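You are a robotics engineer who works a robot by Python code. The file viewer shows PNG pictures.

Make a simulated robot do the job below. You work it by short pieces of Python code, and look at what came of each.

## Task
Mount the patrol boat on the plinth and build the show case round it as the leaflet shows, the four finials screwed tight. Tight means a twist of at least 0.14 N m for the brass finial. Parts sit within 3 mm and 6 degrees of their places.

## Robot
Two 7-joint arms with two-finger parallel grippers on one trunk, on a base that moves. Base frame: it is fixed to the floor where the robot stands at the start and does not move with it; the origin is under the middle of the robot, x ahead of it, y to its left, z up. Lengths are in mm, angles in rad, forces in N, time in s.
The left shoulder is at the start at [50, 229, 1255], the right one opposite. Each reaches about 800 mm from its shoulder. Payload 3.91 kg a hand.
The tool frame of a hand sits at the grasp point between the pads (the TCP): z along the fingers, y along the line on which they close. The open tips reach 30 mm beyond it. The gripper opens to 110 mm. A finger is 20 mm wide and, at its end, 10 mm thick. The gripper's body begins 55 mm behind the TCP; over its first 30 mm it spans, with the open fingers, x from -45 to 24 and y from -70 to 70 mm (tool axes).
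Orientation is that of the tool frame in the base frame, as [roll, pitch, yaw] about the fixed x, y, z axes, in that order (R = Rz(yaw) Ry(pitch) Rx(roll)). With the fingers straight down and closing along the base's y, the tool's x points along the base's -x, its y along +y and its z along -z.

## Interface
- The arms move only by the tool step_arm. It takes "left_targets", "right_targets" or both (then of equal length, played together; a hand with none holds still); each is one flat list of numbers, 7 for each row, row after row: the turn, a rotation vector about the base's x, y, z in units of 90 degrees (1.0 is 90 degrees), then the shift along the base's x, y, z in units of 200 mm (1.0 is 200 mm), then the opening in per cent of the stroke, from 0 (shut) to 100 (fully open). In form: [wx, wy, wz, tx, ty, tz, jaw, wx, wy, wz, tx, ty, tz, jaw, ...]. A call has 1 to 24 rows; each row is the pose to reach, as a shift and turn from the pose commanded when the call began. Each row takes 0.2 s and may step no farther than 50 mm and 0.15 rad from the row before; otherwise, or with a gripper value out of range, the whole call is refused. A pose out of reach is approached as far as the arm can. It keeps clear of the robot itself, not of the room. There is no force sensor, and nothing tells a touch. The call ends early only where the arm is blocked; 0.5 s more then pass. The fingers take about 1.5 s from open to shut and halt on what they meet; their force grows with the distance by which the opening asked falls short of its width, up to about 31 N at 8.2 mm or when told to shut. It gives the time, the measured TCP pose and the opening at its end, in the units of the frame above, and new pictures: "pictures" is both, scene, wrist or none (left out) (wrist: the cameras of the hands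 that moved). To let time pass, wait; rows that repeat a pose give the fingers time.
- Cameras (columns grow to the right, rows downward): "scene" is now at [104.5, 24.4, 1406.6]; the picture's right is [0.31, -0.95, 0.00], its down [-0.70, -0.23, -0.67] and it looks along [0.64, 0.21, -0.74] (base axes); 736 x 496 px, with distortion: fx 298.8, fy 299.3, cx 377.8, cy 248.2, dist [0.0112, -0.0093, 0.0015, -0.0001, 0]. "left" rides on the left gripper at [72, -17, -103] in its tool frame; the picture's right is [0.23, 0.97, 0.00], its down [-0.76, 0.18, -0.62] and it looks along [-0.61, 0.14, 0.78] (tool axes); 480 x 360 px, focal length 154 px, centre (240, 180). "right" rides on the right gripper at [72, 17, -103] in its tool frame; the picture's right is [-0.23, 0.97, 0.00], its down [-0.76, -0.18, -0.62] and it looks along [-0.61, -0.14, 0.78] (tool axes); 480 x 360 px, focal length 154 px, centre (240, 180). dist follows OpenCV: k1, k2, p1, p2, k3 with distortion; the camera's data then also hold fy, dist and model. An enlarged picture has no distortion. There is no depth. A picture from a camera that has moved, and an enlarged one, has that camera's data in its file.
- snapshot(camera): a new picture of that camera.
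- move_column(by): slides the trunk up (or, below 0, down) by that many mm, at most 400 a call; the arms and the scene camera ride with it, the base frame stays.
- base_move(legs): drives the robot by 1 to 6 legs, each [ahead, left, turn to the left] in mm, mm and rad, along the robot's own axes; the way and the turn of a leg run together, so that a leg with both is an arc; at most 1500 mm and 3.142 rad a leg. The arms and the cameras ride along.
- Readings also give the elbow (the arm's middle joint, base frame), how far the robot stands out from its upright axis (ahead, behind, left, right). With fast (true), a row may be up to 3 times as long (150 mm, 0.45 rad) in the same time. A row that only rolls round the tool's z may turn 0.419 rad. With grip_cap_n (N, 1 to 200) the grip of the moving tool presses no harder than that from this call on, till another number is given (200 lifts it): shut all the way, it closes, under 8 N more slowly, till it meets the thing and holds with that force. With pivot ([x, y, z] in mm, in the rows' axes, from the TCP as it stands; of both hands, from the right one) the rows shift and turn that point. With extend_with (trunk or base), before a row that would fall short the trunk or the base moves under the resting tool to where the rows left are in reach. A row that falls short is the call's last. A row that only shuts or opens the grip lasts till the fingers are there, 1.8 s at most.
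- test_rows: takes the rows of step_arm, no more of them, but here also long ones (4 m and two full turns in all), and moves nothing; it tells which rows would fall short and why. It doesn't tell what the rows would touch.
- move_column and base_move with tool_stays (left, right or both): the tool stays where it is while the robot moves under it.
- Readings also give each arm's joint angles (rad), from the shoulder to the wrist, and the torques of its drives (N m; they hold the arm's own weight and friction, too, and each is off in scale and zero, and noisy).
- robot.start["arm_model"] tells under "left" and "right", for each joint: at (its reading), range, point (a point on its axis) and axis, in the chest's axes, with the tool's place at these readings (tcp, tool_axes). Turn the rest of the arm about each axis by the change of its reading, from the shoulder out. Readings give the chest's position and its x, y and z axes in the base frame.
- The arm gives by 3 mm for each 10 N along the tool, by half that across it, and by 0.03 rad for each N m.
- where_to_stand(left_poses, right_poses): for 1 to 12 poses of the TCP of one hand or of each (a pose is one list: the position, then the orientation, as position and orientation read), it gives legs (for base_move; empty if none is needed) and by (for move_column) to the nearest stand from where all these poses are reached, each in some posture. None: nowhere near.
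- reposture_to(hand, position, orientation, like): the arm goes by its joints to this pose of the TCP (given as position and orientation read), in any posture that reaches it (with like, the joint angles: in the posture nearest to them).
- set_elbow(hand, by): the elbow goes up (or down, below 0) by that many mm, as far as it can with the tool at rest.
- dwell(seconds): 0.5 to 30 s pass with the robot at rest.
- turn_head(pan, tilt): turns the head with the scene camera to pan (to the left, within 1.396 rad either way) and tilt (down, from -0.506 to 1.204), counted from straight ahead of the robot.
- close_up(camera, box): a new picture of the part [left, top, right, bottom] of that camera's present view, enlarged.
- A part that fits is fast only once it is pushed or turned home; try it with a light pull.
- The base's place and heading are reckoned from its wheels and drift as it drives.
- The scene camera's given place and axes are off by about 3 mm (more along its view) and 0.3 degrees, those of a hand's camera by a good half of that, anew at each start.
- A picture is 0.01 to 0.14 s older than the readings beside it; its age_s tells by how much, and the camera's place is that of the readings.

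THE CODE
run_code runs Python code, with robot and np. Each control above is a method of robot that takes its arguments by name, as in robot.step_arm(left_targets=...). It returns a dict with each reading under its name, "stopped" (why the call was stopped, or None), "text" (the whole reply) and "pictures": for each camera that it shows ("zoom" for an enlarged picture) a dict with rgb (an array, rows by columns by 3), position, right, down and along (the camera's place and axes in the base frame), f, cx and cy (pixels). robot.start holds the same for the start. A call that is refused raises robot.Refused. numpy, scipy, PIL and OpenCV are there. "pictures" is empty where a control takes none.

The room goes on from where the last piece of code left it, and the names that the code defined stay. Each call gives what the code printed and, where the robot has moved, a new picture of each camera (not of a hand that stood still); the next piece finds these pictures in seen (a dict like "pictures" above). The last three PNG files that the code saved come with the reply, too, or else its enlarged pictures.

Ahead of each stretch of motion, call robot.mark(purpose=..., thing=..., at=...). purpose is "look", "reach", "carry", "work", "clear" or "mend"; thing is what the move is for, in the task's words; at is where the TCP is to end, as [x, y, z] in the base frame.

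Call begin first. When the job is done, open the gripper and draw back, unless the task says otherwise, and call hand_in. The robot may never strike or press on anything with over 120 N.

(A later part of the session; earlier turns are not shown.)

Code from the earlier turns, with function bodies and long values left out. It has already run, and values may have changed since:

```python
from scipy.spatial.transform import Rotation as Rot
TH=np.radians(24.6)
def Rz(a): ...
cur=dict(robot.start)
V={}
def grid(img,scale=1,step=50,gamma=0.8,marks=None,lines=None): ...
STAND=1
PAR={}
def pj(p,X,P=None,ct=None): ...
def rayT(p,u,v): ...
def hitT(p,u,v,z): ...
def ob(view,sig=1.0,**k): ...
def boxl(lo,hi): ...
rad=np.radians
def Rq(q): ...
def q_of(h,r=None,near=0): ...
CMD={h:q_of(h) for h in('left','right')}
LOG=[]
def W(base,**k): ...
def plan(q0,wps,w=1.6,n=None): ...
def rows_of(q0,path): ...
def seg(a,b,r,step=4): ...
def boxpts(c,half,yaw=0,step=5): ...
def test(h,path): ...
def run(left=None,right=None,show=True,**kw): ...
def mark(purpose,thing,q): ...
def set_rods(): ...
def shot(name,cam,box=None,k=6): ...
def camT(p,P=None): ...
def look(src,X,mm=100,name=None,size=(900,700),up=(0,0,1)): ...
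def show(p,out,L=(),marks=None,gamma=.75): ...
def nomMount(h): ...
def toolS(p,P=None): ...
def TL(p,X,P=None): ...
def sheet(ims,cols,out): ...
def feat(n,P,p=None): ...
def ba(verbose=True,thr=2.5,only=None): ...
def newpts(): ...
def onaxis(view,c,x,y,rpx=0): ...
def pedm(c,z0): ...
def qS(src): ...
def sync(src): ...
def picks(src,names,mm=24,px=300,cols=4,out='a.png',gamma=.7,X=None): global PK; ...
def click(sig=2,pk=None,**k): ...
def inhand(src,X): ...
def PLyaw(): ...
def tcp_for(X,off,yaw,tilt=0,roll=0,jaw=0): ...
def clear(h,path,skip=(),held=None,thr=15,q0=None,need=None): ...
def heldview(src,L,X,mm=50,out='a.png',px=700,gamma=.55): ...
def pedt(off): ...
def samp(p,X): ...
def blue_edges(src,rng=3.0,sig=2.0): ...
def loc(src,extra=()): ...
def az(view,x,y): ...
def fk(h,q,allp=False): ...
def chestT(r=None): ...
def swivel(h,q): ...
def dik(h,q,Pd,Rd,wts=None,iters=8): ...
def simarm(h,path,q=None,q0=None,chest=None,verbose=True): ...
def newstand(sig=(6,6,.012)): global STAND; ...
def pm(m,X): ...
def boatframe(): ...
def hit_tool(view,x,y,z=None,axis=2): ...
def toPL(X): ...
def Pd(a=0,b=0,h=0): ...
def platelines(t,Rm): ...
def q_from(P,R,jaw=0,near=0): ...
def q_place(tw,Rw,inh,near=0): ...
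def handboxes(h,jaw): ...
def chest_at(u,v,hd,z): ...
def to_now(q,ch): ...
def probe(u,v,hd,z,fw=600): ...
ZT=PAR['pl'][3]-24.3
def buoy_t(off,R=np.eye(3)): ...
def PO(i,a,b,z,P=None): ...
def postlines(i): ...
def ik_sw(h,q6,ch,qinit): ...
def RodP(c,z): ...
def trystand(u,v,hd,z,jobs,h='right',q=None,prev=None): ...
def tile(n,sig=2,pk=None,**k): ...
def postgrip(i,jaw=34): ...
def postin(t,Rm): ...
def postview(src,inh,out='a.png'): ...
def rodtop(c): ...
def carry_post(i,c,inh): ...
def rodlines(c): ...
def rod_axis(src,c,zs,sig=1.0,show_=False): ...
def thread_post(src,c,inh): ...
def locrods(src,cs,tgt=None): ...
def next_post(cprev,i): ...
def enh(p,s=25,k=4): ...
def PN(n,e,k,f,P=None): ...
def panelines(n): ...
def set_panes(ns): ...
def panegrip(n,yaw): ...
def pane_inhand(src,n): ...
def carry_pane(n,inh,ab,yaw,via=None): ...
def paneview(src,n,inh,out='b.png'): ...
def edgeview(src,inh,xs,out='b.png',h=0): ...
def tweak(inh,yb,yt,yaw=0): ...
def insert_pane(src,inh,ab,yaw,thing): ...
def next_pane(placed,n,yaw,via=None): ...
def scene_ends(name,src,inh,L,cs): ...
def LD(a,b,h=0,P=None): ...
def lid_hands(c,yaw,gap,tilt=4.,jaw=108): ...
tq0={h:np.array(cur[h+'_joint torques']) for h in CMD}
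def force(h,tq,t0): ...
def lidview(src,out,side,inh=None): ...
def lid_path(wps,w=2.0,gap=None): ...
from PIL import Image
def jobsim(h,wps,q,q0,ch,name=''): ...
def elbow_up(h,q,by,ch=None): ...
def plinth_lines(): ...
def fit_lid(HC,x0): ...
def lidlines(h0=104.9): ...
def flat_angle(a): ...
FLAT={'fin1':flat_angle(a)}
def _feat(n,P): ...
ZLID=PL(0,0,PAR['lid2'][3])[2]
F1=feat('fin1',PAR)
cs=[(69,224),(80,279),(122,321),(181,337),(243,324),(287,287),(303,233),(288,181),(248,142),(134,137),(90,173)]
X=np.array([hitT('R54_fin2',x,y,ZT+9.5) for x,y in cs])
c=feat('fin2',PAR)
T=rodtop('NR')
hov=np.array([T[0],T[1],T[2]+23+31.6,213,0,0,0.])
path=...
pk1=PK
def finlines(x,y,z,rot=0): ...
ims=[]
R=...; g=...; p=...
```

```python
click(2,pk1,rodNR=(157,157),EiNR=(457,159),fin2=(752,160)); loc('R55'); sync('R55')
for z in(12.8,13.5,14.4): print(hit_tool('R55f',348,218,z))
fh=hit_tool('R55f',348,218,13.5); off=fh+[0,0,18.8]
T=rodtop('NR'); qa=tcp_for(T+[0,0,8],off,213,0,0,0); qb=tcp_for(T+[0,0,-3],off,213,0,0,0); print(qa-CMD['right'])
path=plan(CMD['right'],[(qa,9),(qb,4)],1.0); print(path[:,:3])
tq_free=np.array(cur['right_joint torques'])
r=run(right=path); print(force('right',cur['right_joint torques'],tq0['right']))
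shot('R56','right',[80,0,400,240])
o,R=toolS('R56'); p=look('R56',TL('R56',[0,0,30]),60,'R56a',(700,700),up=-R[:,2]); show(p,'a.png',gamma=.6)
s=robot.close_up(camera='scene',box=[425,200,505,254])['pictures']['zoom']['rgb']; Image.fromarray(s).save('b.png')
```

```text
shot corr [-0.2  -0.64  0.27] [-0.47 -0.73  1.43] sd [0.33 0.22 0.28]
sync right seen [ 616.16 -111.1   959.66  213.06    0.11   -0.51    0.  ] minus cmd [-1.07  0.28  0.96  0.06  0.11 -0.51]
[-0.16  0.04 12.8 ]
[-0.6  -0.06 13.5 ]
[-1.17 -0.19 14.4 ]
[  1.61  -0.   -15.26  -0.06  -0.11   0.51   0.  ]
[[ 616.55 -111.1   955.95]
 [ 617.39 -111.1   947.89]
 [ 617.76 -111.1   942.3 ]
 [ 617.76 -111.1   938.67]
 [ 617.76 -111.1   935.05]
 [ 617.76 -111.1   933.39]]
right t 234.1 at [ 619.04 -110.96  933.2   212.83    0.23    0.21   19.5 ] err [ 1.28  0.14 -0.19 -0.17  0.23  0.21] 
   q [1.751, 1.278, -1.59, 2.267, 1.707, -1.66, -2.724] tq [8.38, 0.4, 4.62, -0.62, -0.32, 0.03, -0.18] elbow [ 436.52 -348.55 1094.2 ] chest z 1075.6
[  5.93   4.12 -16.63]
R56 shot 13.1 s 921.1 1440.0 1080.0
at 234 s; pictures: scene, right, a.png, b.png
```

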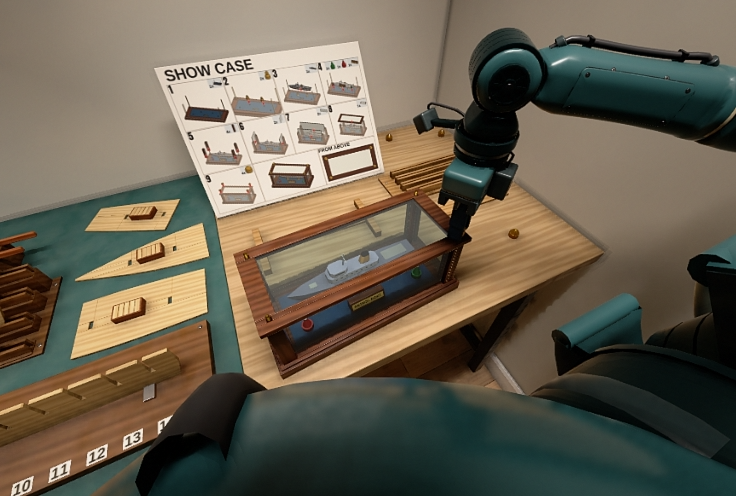

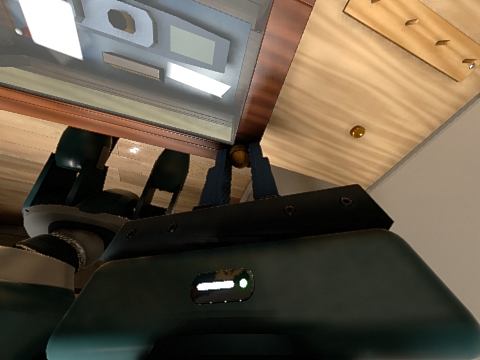

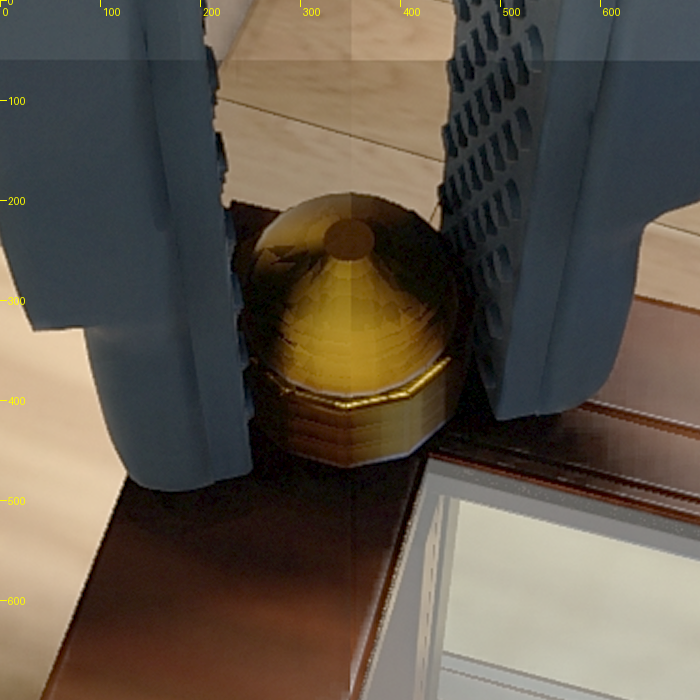

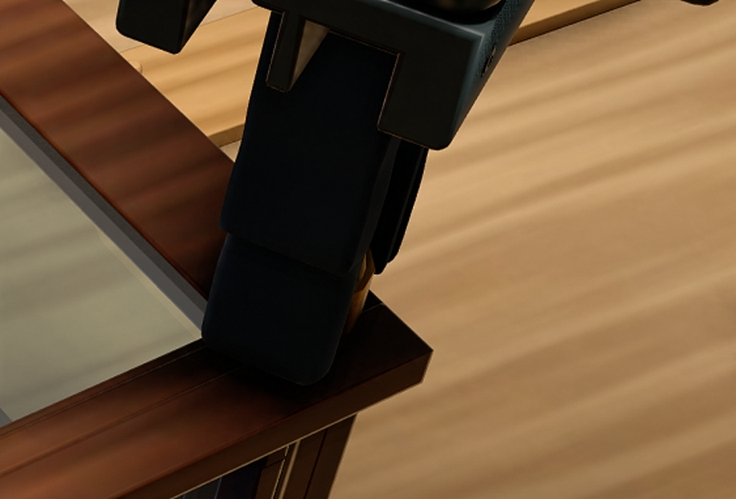

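```python
picks('R56',['EiNR','fin2','EoNR','gball'],24,300,4,'a.png'); pk1=PK
blue_edges('R56')
o,R=toolS('R56'); p=look('R56',TL('R56',[0,0,23]),30,'R56f',(700,700),up=-R[:,2]); g=p['rgb'].astype(float); g=np.clip(g*min(4,230/np.percentile(g,90)),0,255); grid(g,1,50,.6).save('b.png')
```

```text
R56 blue edges {'F': 8, 'R': 7}
at 234 s; pictures: a.png, b.png
```

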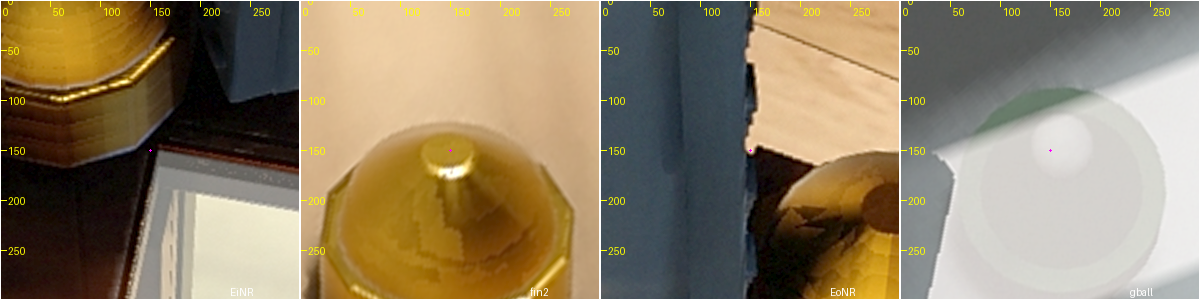

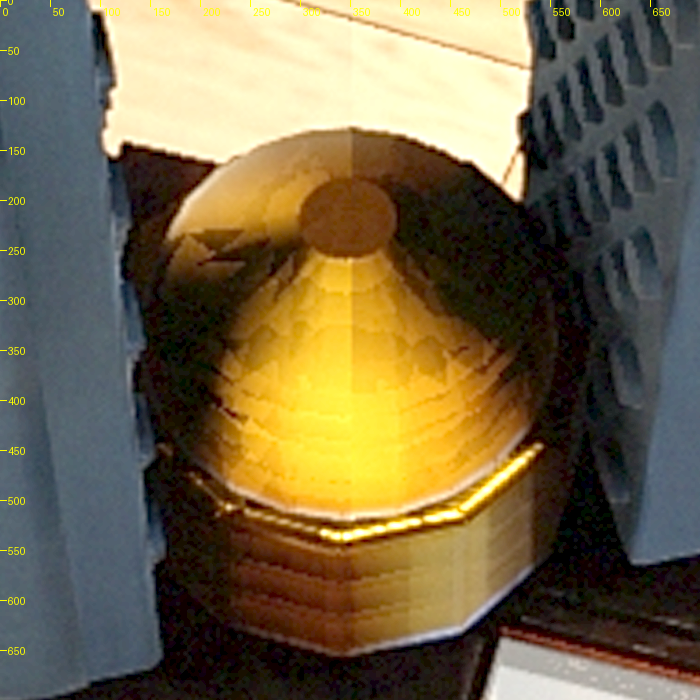

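```python
click(2.5,pk1,EiNR=(158,146),fin2=(448,153),EoNR=(756,145),gball=(1061,144)); loc('R56'); print(qS('R56'),CMD['right'])
print('finial bottom - rod tip',TL('R56',off)-T)
print(robot.test_rows(right_targets=rows_of(CMD['right'],[W(CMD['right'],yaw=213-d) for d in np.arange(24,337,24)]))['text'])
```

```text
shot corr [ 0.22 -0.39 -1.08] [-1.77 -0.38 -0.67] sd [0.32 0.24 0.23]
[ 618.24 -110.57  932.77  213.05    0.25    0.21    0.  ] [ 617.76 -111.1   933.39  213.      0.      0.      0.  ]
finial bottom - rod tip [ 0.42  0.35 -3.62]
right hand would fall short: row 8, 9, 10, 11, 12, 13, 14 (row 8: joint 7 at its end (1 is at the shoulder); short by 0.0 mm and 2.635 rad; another posture of the arm reaches the last pose; with extend_with the robot looks for a place from which the rows are in reach)
at 234 s; pictures: scene
```

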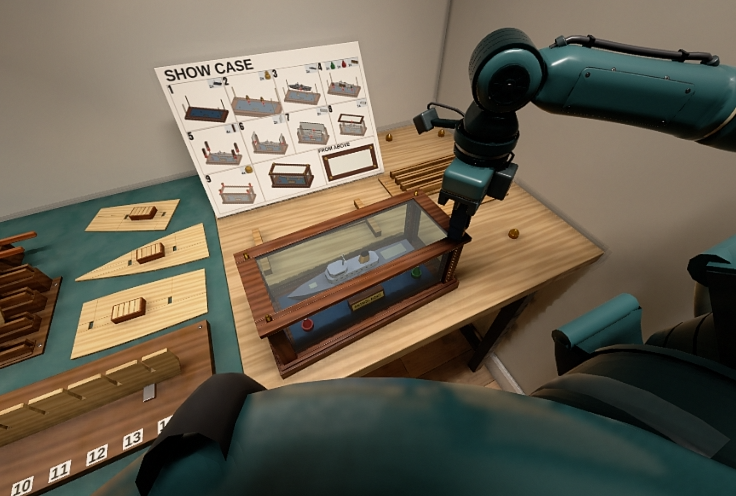

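```python
def rows_of(q0,path):
    B=Rz(TH-PAR['st%d'%STAND][2]); R0_=Rq(q0); out=[]; prev=np.zeros(3)
    for q in path:
        rv=Rot.from_matrix(Rq(q)@R0_.T).as_rotvec(); a=np.linalg.norm(rv)
        if a>1e-9: rv=min([rv*(a+k*2*np.pi)/a for k in(-1,0,1)],key=lambda x:np.linalg.norm(x-prev))
        prev=rv
        out+=[*(B@rv/(np.pi/2)),*(B@(q[:3]-q0[:3])/200),min(100,max(0,q[6]/1.1))]
    return [float(x) for x in out]
def ease(total,step=23.9):
    n=int(np.ceil(abs(total)/step+.55)); w=np.ones(n); e=(abs(total)/step-(n-2))/2 if n>2 else 1
    w[0]=w[-1]=min(1,max(e,.2)); return np.cumsum(w)/w.sum()
def stroke(q0,ax,off,deg,dz,jaw=0):
    """turn clockwise by deg about the upright line through ax, feeding down by dz"""
    X0=q0[:3]+Rq(q0)@off; out=[]
    for f in ease(deg):
        g=min(1,f*3); X=np.array([*(X0[:2]*(1-g)+np.array(ax[:2])*g),X0[2]-dz*f]); out.append(tcp_for(X,off,q0[3]-deg*f,q0[4],q0[5],jaw))
    return np.array(out)
ax=T+[-.3,-.25,0]
path=stroke(CMD['right'],ax,off,319,2.0); print(len(path),path[:,3])
print(robot.test_rows(right_targets=rows_of(CMD['right'],path))['text'])
mark('work','finial',path[-1])
try: r=run(right=path)
except robot.Refused as e: print('refused',e)
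print({k:v for k,v in cur.items() if 'allow' in k})
```

```text
14 [ 196.9  173.   149.1  125.2  101.3   77.4   53.5   29.6    5.7  -18.2  -42.1  -66.   -89.9 -106. ]
every row is in reach
right t 237.3 at [ 616.03 -110.56  929.2  -106.03    0.29    0.03   19.5 ] err [-1.12  0.51 -2.19 -0.03  0.29  0.03] 
   q [1.888, 1.279, -1.756, 2.274, 1.712, -1.607, 2.836] tq [9.98, -1.38, 5.33, -0.66, -0.04, 0.44, -0.16] elbow [ 436.49 -350.08 1107.6 ] chest z 1077.6
{"right joints allow a turn about the tool's z of": [0.175, -5.76], "left joints allow a turn about the tool's z of": [2.793, -3.142]}
at 237 s; pictures: scene, right
```

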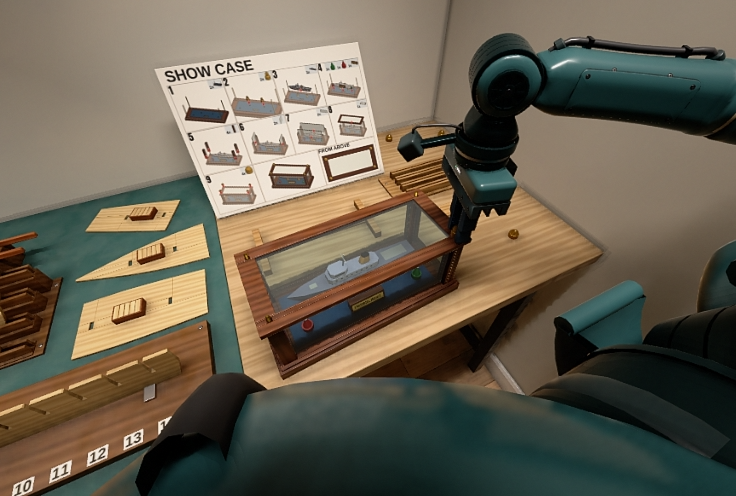

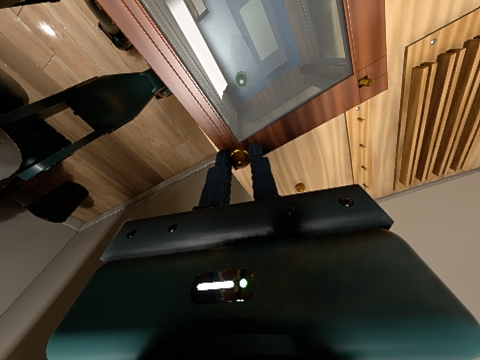

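```python
shot('R57','right',[80,0,400,240])
picks('R57',['rodFR','EiFR','EoFR','gball','fin2','EiNR','scr1','scr2'],24,300,4,'a.png'); pk1=PK
blue_edges('R57')
def finview(s,out=None,z=23):
    o,R=toolS(s); p=look(s,TL(s,[0,0,z]),30,s+'f',(700,700),up=-R[:,2]); g=p['rgb'].astype(float); g=np.clip(g*min(4,230/np.percentile(g,90)),0,255); im=grid(g,1,50,.6)
    if out: im.save(out)
    return im
finview('R57','b.png')
shot('S12','scene',[420,200,500,260]); p=look('S12',T,50,'S12a',(800,700)); g=p['rgb'].astype(float); grid(np.clip(g*2.5,0,255),1,50,.6).save('c.png')
```

```text
R57 shot 10.7 s 921.1 1440.0 1080.0
R57 blue edges {'F': 9, 'R': 17}
S12 shot 1.6 s 1792.8000000000002 2358.0 1638.0
at 237 s; pictures: a.png, b.png, c.png
```

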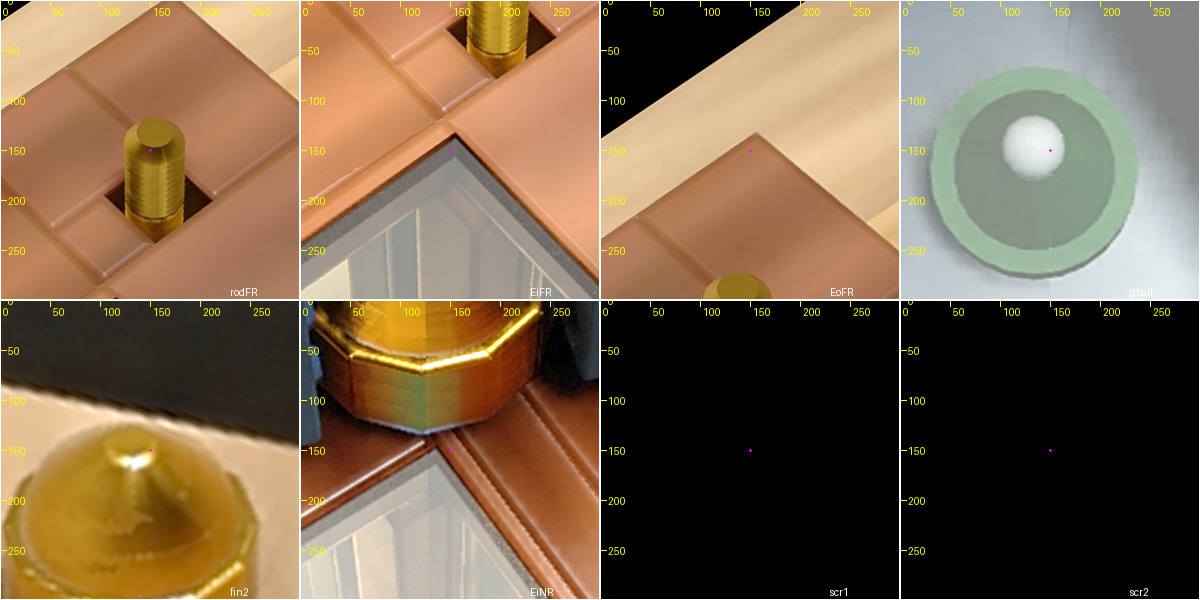

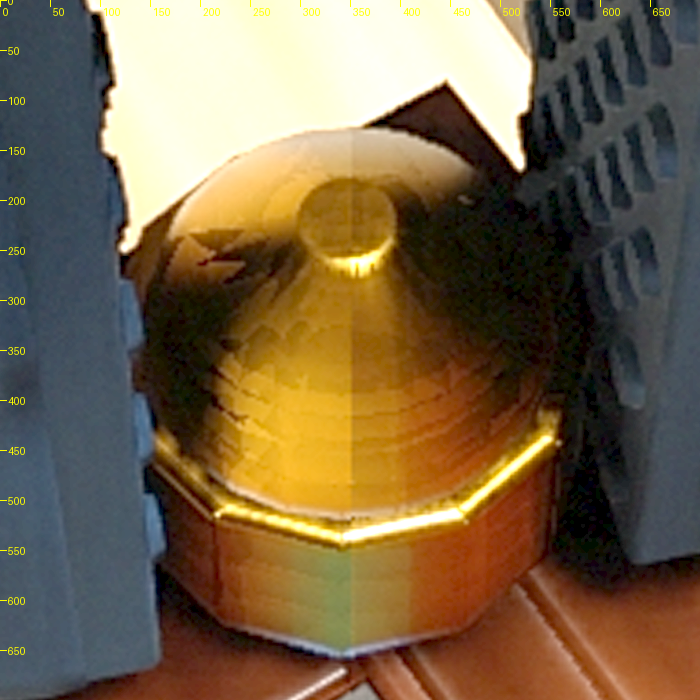

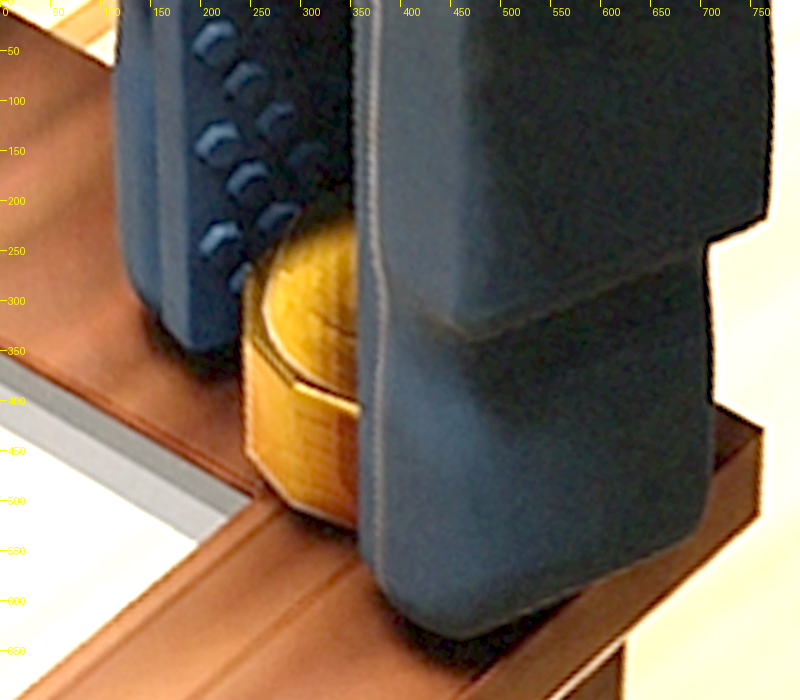

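```python
click(2,pk1,rodFR=(155,133),EiFR=(455,133),EoFR=(756,132),gball=(1033,146),fin2=(129,443),EiNR=(436,446)); ob('R57f',4,EoNR=(446,81)); loc('R57'); print(qS('R57'),CMD['right'])
B_=TL('R57',off); print('finial bottom - rod tip',B_-T,'gap to lid',B_[2]-ZLID)
print(force('right',cur['right_joint torques'],tq0['right']))
for l in LOG[-6:]: print(l[1],l[3][:3],l[5])
```

```text
shot corr [-0.72  1.02 -0.3 ] [-2.61  2.67 -1.1 ] sd [0.21 0.15 0.17]
[ 617.63 -110.52  930.26 -105.88    0.37   -0.      0.  ] [ 617.15 -111.06  931.39 -106.      0.      0.      0.  ]
finial bottom - rod tip [ 0.12  0.09 -6.13] gap to lid 3.2292428514539324
[  7.76   8.85 -14.02]
225.1 [ 674.32 -139.31  974.4 ] [8.02, -1.59, 4.3, -1.58, -0.25, -0.05, -0.19]
229.3 [ 642.94 -256.42  793.  ] [8.02, 3.58, 5.06, 0.84, -0.22, -0.02, -0.2]
230.0 [ 643.55 -255.82  792.2 ] [6.82, 2.58, 4.8, 0.81, -0.15, -0.06, -0.21]
232.7 [ 614.5  -111.73  959.7 ] [7.99, -1.09, 4.76, -1.02, -0.2, 0.04, -0.17]
234.1 [ 619.04 -110.96  933.2 ] [8.38, 0.4, 4.62, -0.62, -0.32, 0.03, -0.18]
237.3 [ 616.03 -110.56  929.2 ] [9.98, -1.38, 5.33, -0.66, -0.04, 0.44, -0.16]
at 237 s; pictures: none, as the robot has not moved
```

```python
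def back(q0,ax,z,deg,jaw=28):
    out=[W(q0,jaw=jaw)]; tg=np.array([ax[0],ax[1],z])
    for f in ease(deg):
        g=min(1,f*1.5); out.append(W(q0,P=q0[:3]*(1-g)+tg*g,yaw=q0[3]+deg*f,jaw=jaw))
    return np.array(out)
path=back(CMD['right'],ax,930.5,328)
print(robot.test_rows(right_targets=rows_of(CMD['right'],path))['text'])
r=run(right=path)
shot('R58','right',[80,0,400,240])
picks('R58',['EiNR','fin2','EoNR','gball'],24,300,4,'a.png'); pk1=PK
blue_edges('R58'); finview('R58','b.png')
```

```text
every row is in reach
right t 241.2 at [ 616.59 -111.26  931.    222.12    0.23    0.32   28.6 ] err [-0.33  0.37  0.5   0.12  0.23  0.32] 
   q [1.716, 1.283, -1.571, 2.274, 1.688, -1.655, -2.885] tq [8.29, 0.16, 4.69, -0.71, -0.23, -0.05, -0.23] elbow [ 436.7  -349.62 1094.9 ] chest z 1078.0
R58 shot 11.4 s 921.1 1440.0 1080.0
R58 blue edges {'F': 6, 'R': 12}
at 241 s; pictures: scene, right, a.png, b.png
```

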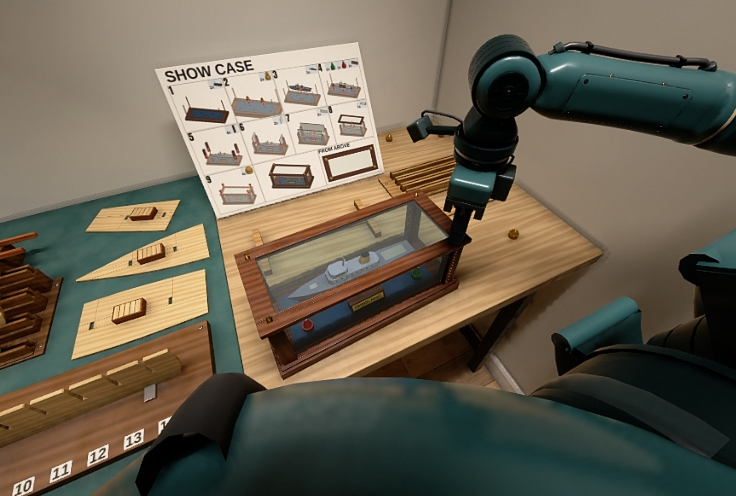

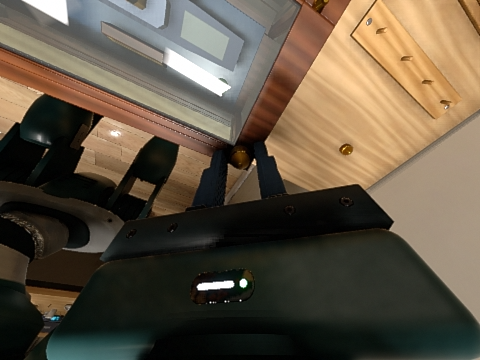

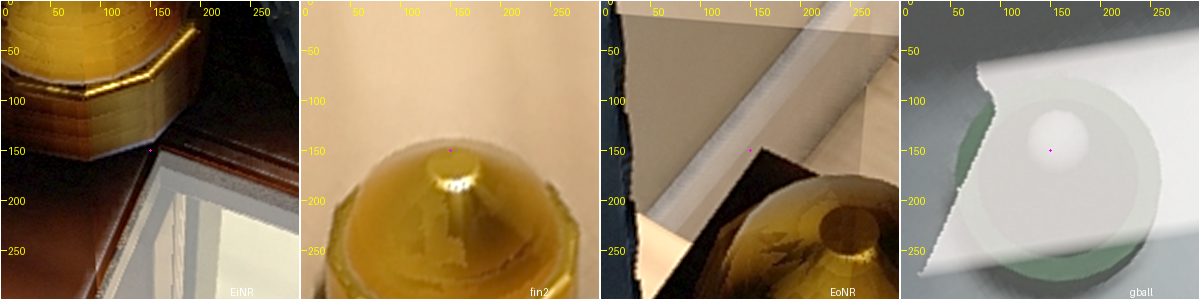

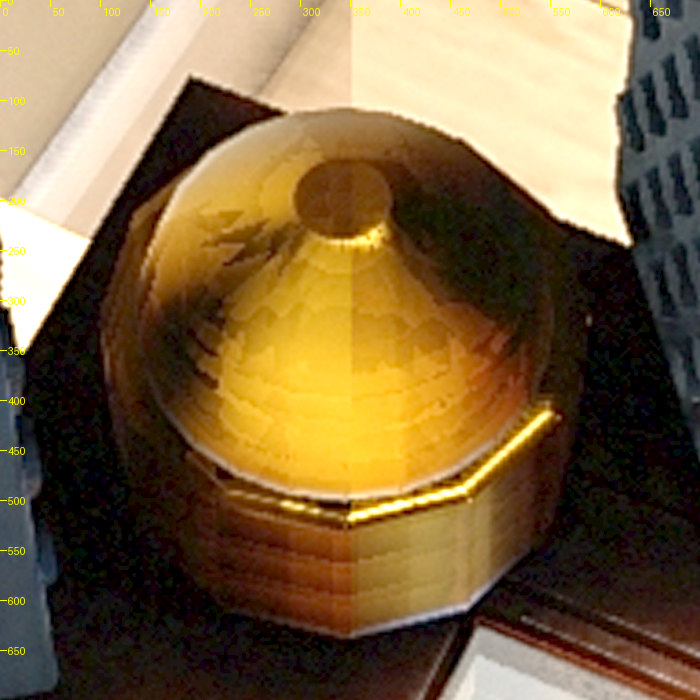

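```python
click(2,pk1,EiNR=(158,148),fin2=(456,166),EoNR=(762,149),gball=(1059,140)); loc('R58'); print(qS('R58'),CMD['right'])
def fin_height(view,x,y,c):
    o,d=rayT(V[view],x,y); T=rodtop(c); t=((T-o)[:2]@d[:2])/(d[:2]@d[:2]); X=o+d*t; print('finial top',X,'side miss',(X-T)[:2].round(2),'gap to lid',round(X[2]-18.8-ZLID,2)); return X
fin_height('R58f',343,199,'NR'); fin_height('R57f',347,218,'NR'); fin_height('R56f',348,218,'NR')
```

```text
shot corr [0.75 0.05 0.41] [-1.79 -1.19 -1.12] sd [0.29 0.22 0.21]
[ 617.99 -110.48  929.49  222.21    0.14    0.3    28.  ] [ 616.93 -111.63  930.5   222.      0.      0.     28.  ]
finial top [ 617.19 -111.32  916.66] side miss [-0.03  0.06] gap to lid 3.12
finial top [ 617.3  -111.41  916.37] side miss [ 0.07 -0.04] gap to lid 2.84
finial top [ 617.13 -111.12  918.37] side miss [-0.09  0.25] gap to lid 4.84
at 241 s; pictures: none, as the robot has not moved
```

```python
ax=T+[-.75,-.8,0]
q0=W(CMD['right'],jaw=0); path=np.vstack([[q0],stroke(q0,ax,np.zeros(3),328,1.2)])
r=run(right=path,grip_cap_n=20)
shot('R59','right',[80,0,400,240])
picks('R59',['rodFR','EiFR','EoFR','gball'],24,300,4,'a.png'); pk1=PK
blue_edges('R59'); finview('R59','b.png')
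```

```text
right t 245.2 at [ 617.08 -111.15  928.1  -106.31   -0.11    0.38   19.8 ] err [ 0.6   1.02 -1.2  -0.31 -0.11  0.38] 
   q [1.833, 1.288, -1.702, 2.278, 1.7, -1.613, 2.84] tq [7.59, 0.47, 4.5, -1.67, -1.21, -0.38, -0.18] elbow [ 433.2  -353.41 1102.5 ] chest z 1078.0
R59 shot 10.4 s 921.1 1440.0 1080.0
R59 blue edges {'F': 9, 'R': 18}
at 245 s; pictures: scene, right, a.png, b.png
```

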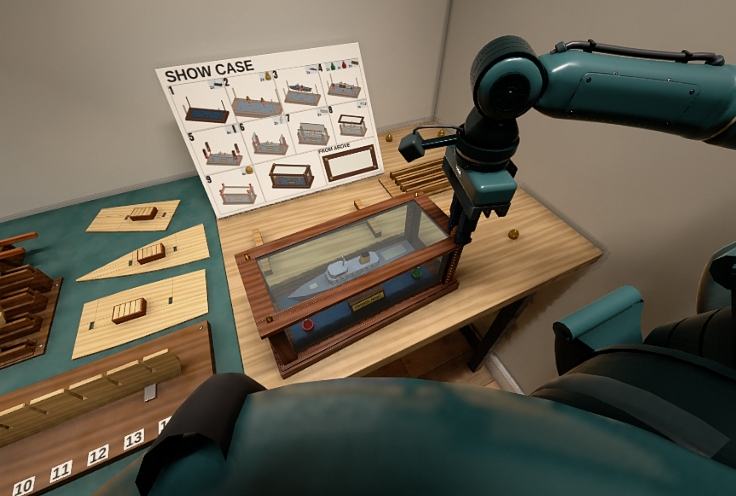

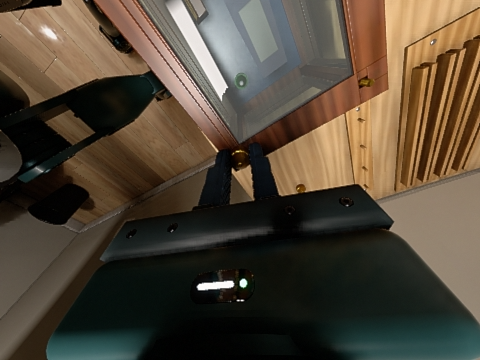

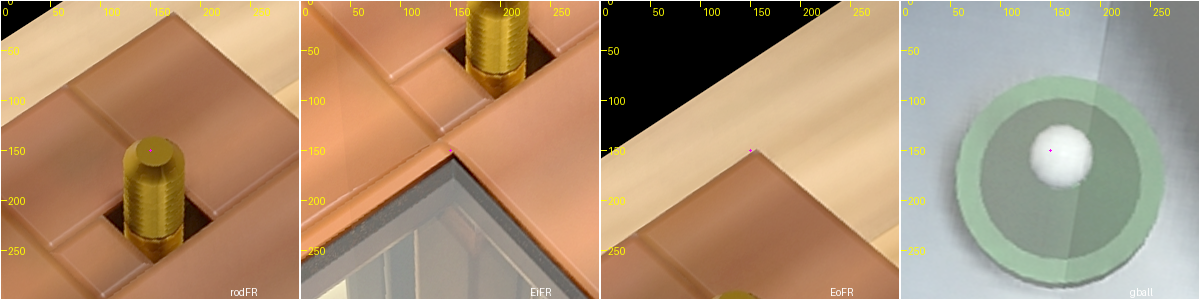

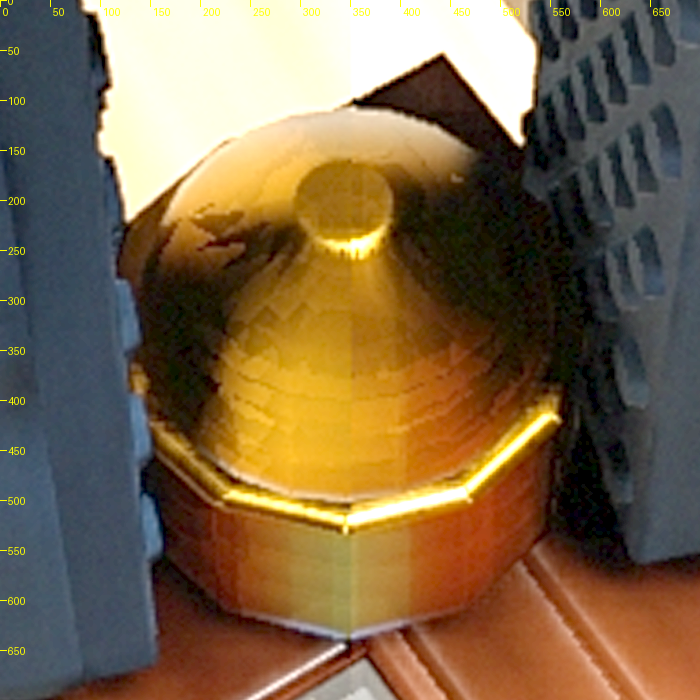

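```python
click(2,pk1,rodFR=(154.5,152),EiFR=(453,154),EoFR=(756,150),gball=(1061,155)); ob('R59f',3,EoNR=(443,53)); loc('R59'); print(qS('R59'),CMD['right'])
fin_height('R59f',344,201,'NR')
def gap_rel(view,top,corner,c):
    """height of the finial from its top and the lid's corner in the same view"""
    p=V[view]; X=feat('Eo'+c,PAR); e=np.array(corner)-pj(p,X)[0]; o,R=camT(p); dC=(X-o)@R[:,2]; T=rodtop(c); dT=(T+[0,0,11]-o)@R[:,2]
    return fin_height(view,*(np.array(top)-e*dC/dT),c)
gap_rel('R57f',(347,218),(446,81),'NR'); gap_rel('R58f',(343,199),(191,75),'NR'); gap_rel('R59f',(344,201),(443,53),'NR')
```

```text
shot corr [ 0.9  -0.02 -0.94] [-1.5   0.02  3.47] sd [0.28 0.24 0.17]
[ 617.48 -110.31  928.72 -106.01   -0.12    0.31    0.  ] [ 616.48 -112.18  929.3  -106.      0.      0.      0.  ]
finial top [ 617.23 -111.38  915.72] side miss [-0.  0.] gap to lid 2.19
finial top [ 617.38 -111.46  916.34] side miss [ 0.15 -0.08] gap to lid 2.8
finial top [ 617.29 -111.49  916.15] side miss [ 0.06 -0.11] gap to lid 2.61
finial top [ 617.31 -111.42  915.73] side miss [ 0.08 -0.05] gap to lid 2.19
at 245 s; pictures: none, as the robot has not moved
```

```python
Z3=np.zeros(3)
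def cycle(ax,z,deg=328,dz=.7,cap=18,back_deg=328,show=True):
    p1=back(CMD['right'],ax,z,back_deg); r=run(right=p1,show=False)
    if r['stopped']: return r
    q0=W(CMD['right'],jaw=0); r=run(right=np.vstack([[q0],stroke(q0,ax,Z3,deg,dz)]),grip_cap_n=cap,show=False)
    print('t',cur['time_s'],'yaw',round(CMD['right'][3]),'err',(q_of('right',near=CMD['right'][3])-CMD['right'])[:6].round(1),'w',cur['right_width'],'q7',cur['right_joint angles'][6],'tq7',cur['right_joint torques'][6],r['stopped'])
    return r
r=cycle(ax,929.2)
if not r['stopped'] and cur['right_joint torques'][6]<-.08: r=cycle(ax,928.8)
shot('R60','right',[80,0,400,240])
picks('R60',['rodFR','EiFR','EoFR','gball'],24,300,4,'a.png'); pk1=PK
blue_edges('R60'); finview('R60','b.png')
```

```text
t 253.4 yaw -106 err [-1.2 -0.6 -1.2 -0.3  0.2  0.5] w 19.5 q7 2.843 tq7 -0.18 None
t 261.5 yaw -106 err [-0.2  0.3 -0.1 -0.5  0.2  0.3] w 19.7 q7 2.843 tq7 -0.16 None
R60 shot 10.6 s 921.1 1440.0 1080.0
R60 blue edges {'F': 9, 'R': 17}
at 261 s; pictures: scene, a.png, b.png
```

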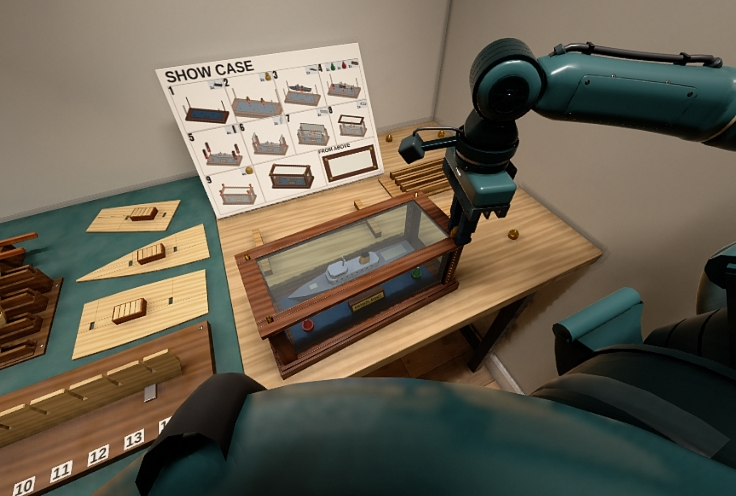

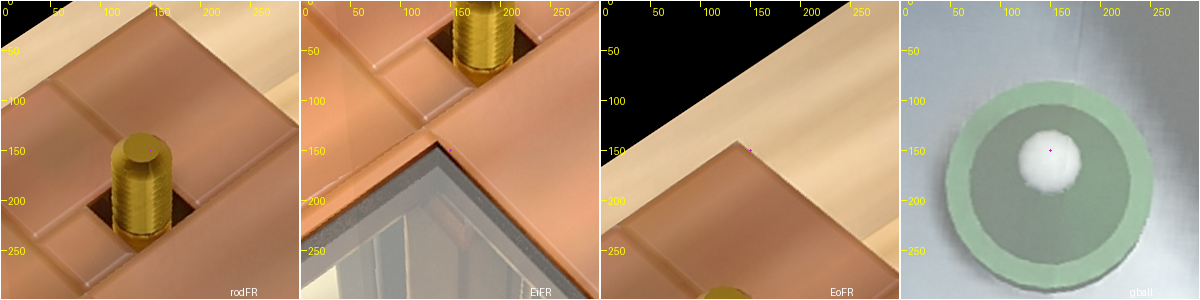

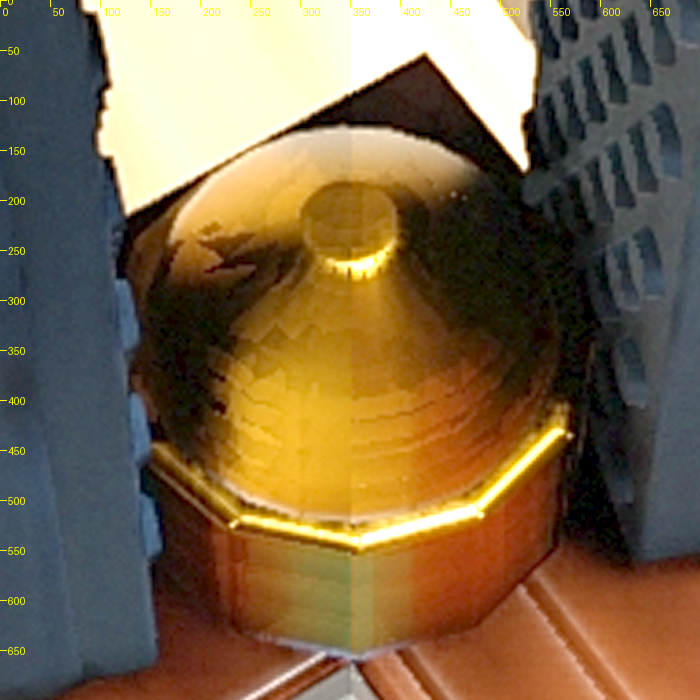

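```python
click(2,pk1,rodFR=(141,148),EiFR=(437,141),EoFR=(738,141),gball=(1050,160)); ob('R60f',3,EoNR=(427,53)); loc('R60'); print(qS('R60'),CMD['right'])
fin_height('R60f',350,221,'NR'); gap_rel('R60f',(350,221),(427,53),'NR')
print(cur['right_joint torques'],force('right',cur['right_joint torques'],tq0['right']))
shot('S13','scene',[215,180,500,400])
picks('S13',['rodNL','rodFL','EoNL','EoFL','EoNR','cornNL','cornNR','fin2'],24,300,4,'a.png'); pk2=PK
```

```text
res R60_EoFR EoFR [0.31 5.42]
shot corr [-0.93 -0.58 -0.52] [-0.77 -3.4  -1.32] sd [0.29 0.24 0.18]
[ 616.79 -110.69  927.25 -106.39    0.23    0.4     0.  ] [ 616.48 -112.18  928.1  -106.      0.      0.      0.  ]
finial top [ 616.69 -111.08  913.9 ] side miss [-0.54  0.3 ] gap to lid 0.36
finial top [ 616.47 -110.95  914.12] side miss [-0.76  0.43] gap to lid 0.58
[8.16, 0.0, 4.82, -1.77, -0.98, 0.01, -0.16] [ 10.03   3.89 -19.41]
S13 shot 16.3 s 1792.8000000000002 2358.0 1638.0
at 261 s; pictures: a.png
```

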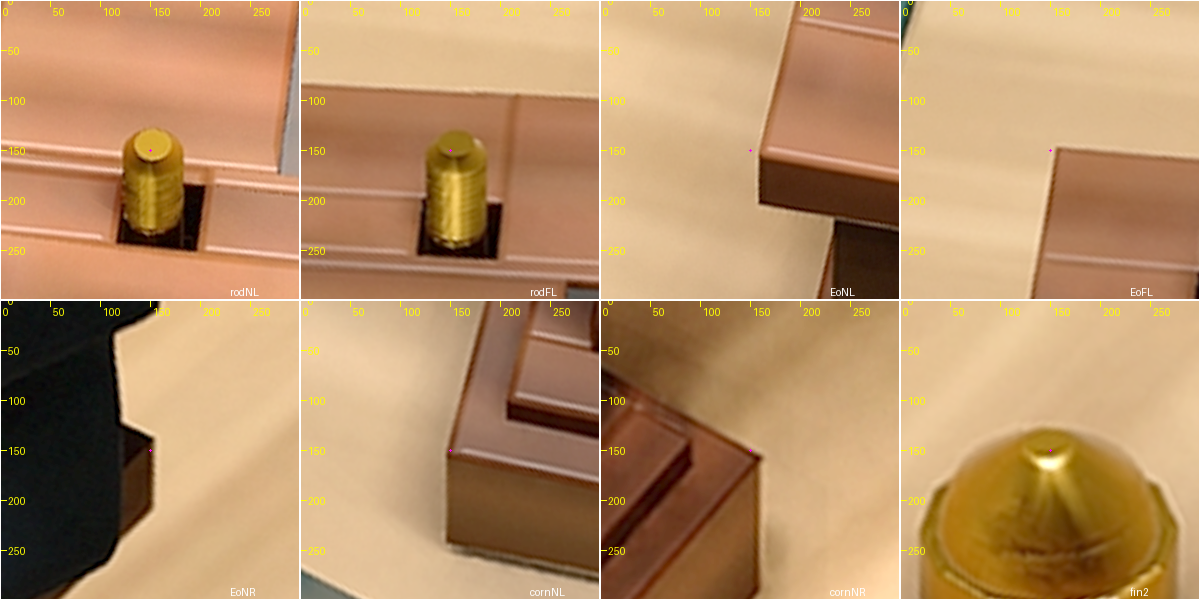

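```python
ax=T+[-.7,-.4,0]
r=run(right=back(CMD['right'],ax,928.5,328),show=False)
z0=[cur['right_joint torques'][6]]
q0=W(CMD['right'],jaw=0); first=True; tot=0
while tot<325:
    t7=cur['right_joint torques'][6]+.20
    if not first and t7>.24: break
    d=(90 if first else 48) if (first or t7<.08) else 16; d=min(d,328-tot)
    rows=stroke(q0,ax,Z3,d,d/450) if d>24 else np.array([W(q0,yaw=q0[3]-d)])
    if first: rows=np.vstack([[q0],rows])
    r=run(right=rows,grip_cap_n=20,show=False); first=False; tot+=d; q0=CMD['right'].copy()
    print(tot,'t',cur['time_s'],'err',(q_of('right',near=CMD['right'][3])-CMD['right'])[:6].round(1),'w',cur['right_width'],'q7',cur['right_joint angles'][6],'tq7',cur['right_joint torques'][6],r['stopped'])
    if r['stopped']: break
print(z0)
shot('R61','right',[80,0,400,240]); finview('R61','b.png')
```

```text
90 t 267.4 err [-0.   1.2 -1.1 -0.2 -0.1  0.1] w 19.7 q7 -1.314 tq7 -0.17 None
138 t 268.3 err [ 0.3  1.  -1.1 -0.1  0.3  0.1] w 19.7 q7 -0.483 tq7 -0.19 None
186 t 269.2 err [ 0.2  0.9 -1.1 -0.3  0.5  0.3] w 20.1 q7 0.358 tq7 -0.17 None
234 t 270.2 err [ 0.2  0.9 -1.1 -0.2  0.2  0.2] w 20.1 q7 1.197 tq7 -0.16 None
282 t 271.2 err [ 0.3  0.8 -1.1  0.   0.   0. ] w 20.1 q7 2.026 tq7 -0.12 None
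298 t 272.3 err [ 0.2  0.8 -1.1  0.1  0.1 -0.1] w 20.1 q7 2.309 tq7 -0.22 None
328 t 273.3 err [-0.2 -0.5 -0.3 -0.1 -0.  -0. ] w 20.1 q7 2.836 tq7 -0.17 None
[-0.18]
R61 shot 12.9 s 921.1 1440.0 1080.0
at 273 s; pictures: scene, b.png
```

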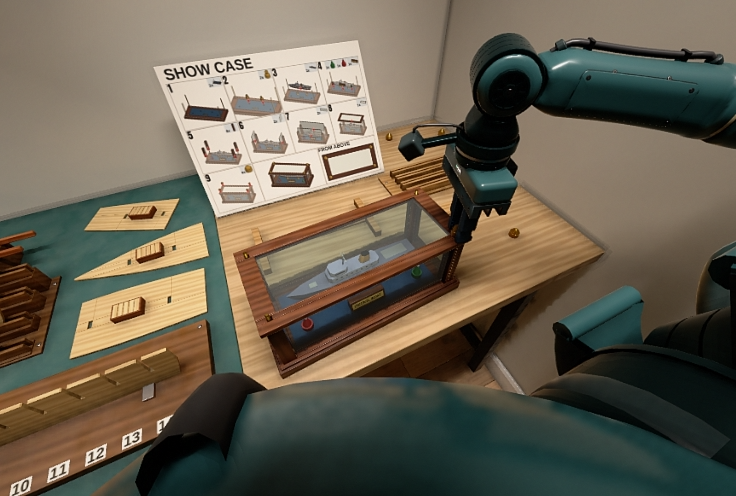

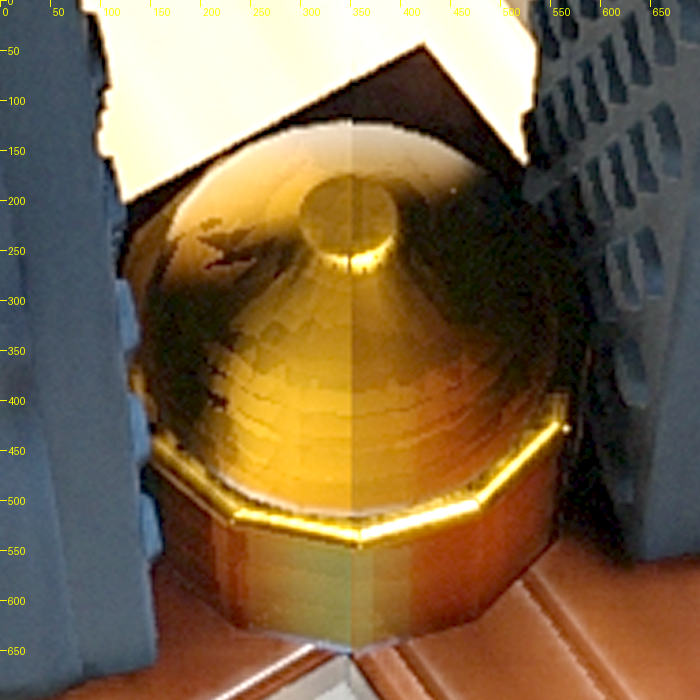

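```python
from scipy.ndimage import gaussian_filter
tops={'R56':(348,218),'R57':(347,218),'R58':(343,199),'R59':(344,201),'R60':(350,221),'R61':(348,214)}
ims=[]
for s,(x,y) in tops.items():
    g=V[s+'f']['rgb'].astype(float); g=g[y-110:y+450,x-260:x+260]; l=np.log(g[...,:2].mean(2)+12); hp=gaussian_filter(l,1.2)-gaussian_filter(l,10)
    ims.append(Image.fromarray(np.clip(128+hp*1100,0,255).astype(np.uint8)).convert('RGB'))
sheet(ims,3,'a.png')
picks('R61',['rodFR','EiFR','EoFR','gball'],24,300,4,'b.png'); pk1=PK
blue_edges('R61')
```

```text
R61 blue edges {'F': 9, 'R': 17}
at 273 s; pictures: a.png, b.png
```

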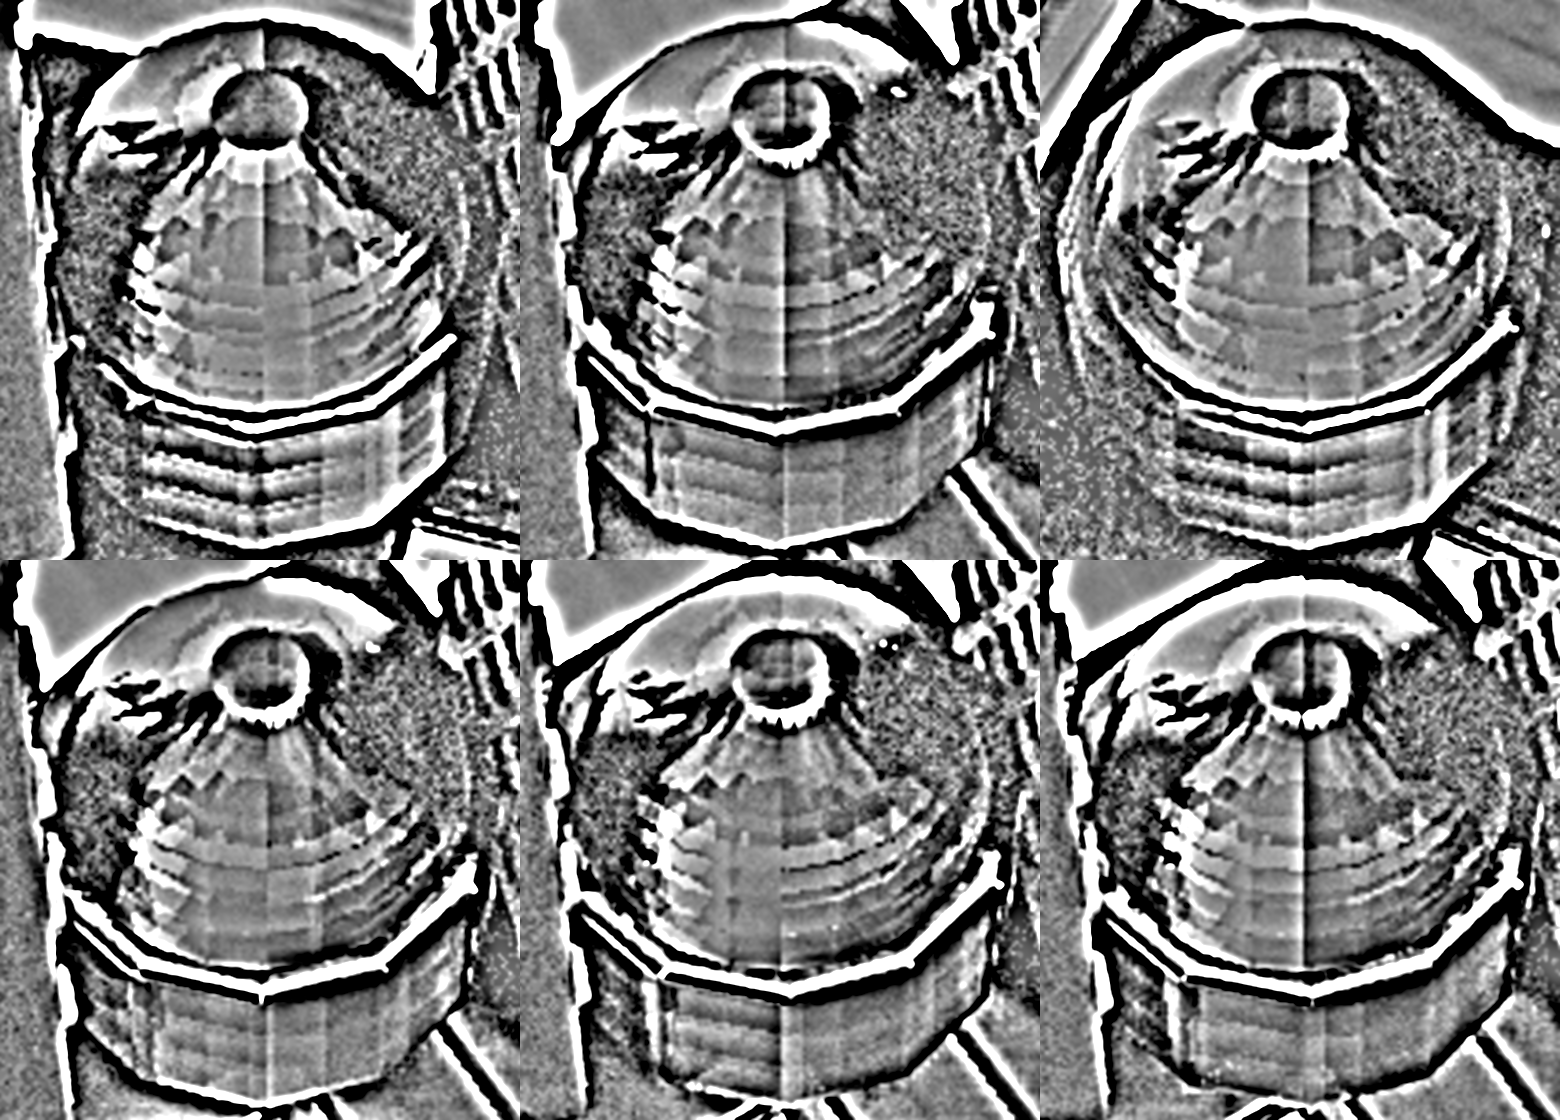

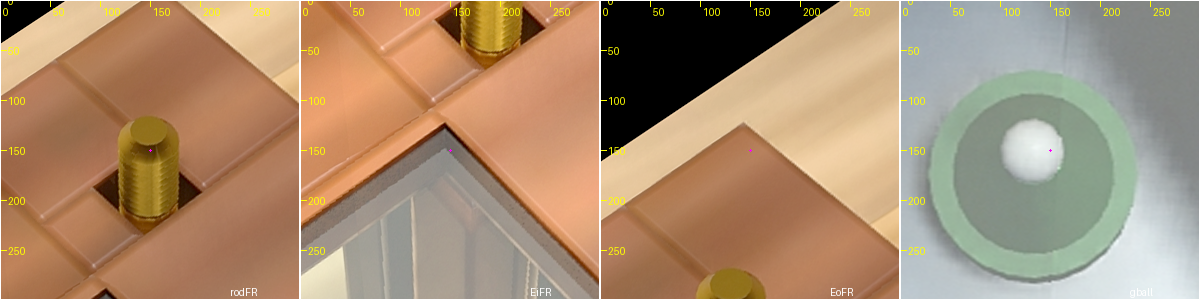

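```python
click(2,pk1,rodFR=(148.5,131),gball=(1032,150)); click(5,pk1,EiFR=(444,123),EoFR=(743,122)); loc('R61'); print(qS('R61'),CMD['right'])
fin_height('R61f',348,214,'NR'); gap_rel('R61f',(348,214),(423,44),'NR')
ims=[]
for s in('R57','R59','R60','R61'):
    p=look(s,feat('EiNR',PAR),14,s+'e',(390,500)); g=p['rgb'].astype(float); ims.append(grid(np.clip(g*220/np.percentile(g,95),0,255),1,50,.7))
sheet(ims,4,'a.png')
shot('S14','scene',[215,180,500,400])
ims=[]
for s in('S12','S13','S14'):
    p=look(s,T+[0,0,-5],40,s+'a',(520,520)); g=p['rgb'].astype(float); ims.append(grid(np.clip(g*2.5,0,255),1,50,.6))
sheet(ims,3,'b.png')
picks('S14',['rodNL','rodFL','EoNL','EoFL','EoNR','cornNL','cornNR','fin2'],24,300,4,'c.png'); pk3=PK
```

```text
shot corr [-1.13  0.   -0.8 ] [0.18 1.11 0.47] sd [0.37 0.29 0.29]
[ 617.43 -110.91  926.62 -105.92    0.11    0.06    0.  ] [ 616.53 -111.78  927.81 -106.      0.      0.      0.  ]
finial top [ 617.27 -111.4   913.6 ] side miss [ 0.04 -0.02] gap to lid 0.06
finial top [ 616.3  -110.84  913.87] side miss [-0.92  0.53] gap to lid 0.33
S14 shot 19.7 s 1792.8000000000002 2358.0 1638.0
at 273 s; pictures: a.png, b.png, c.png
```

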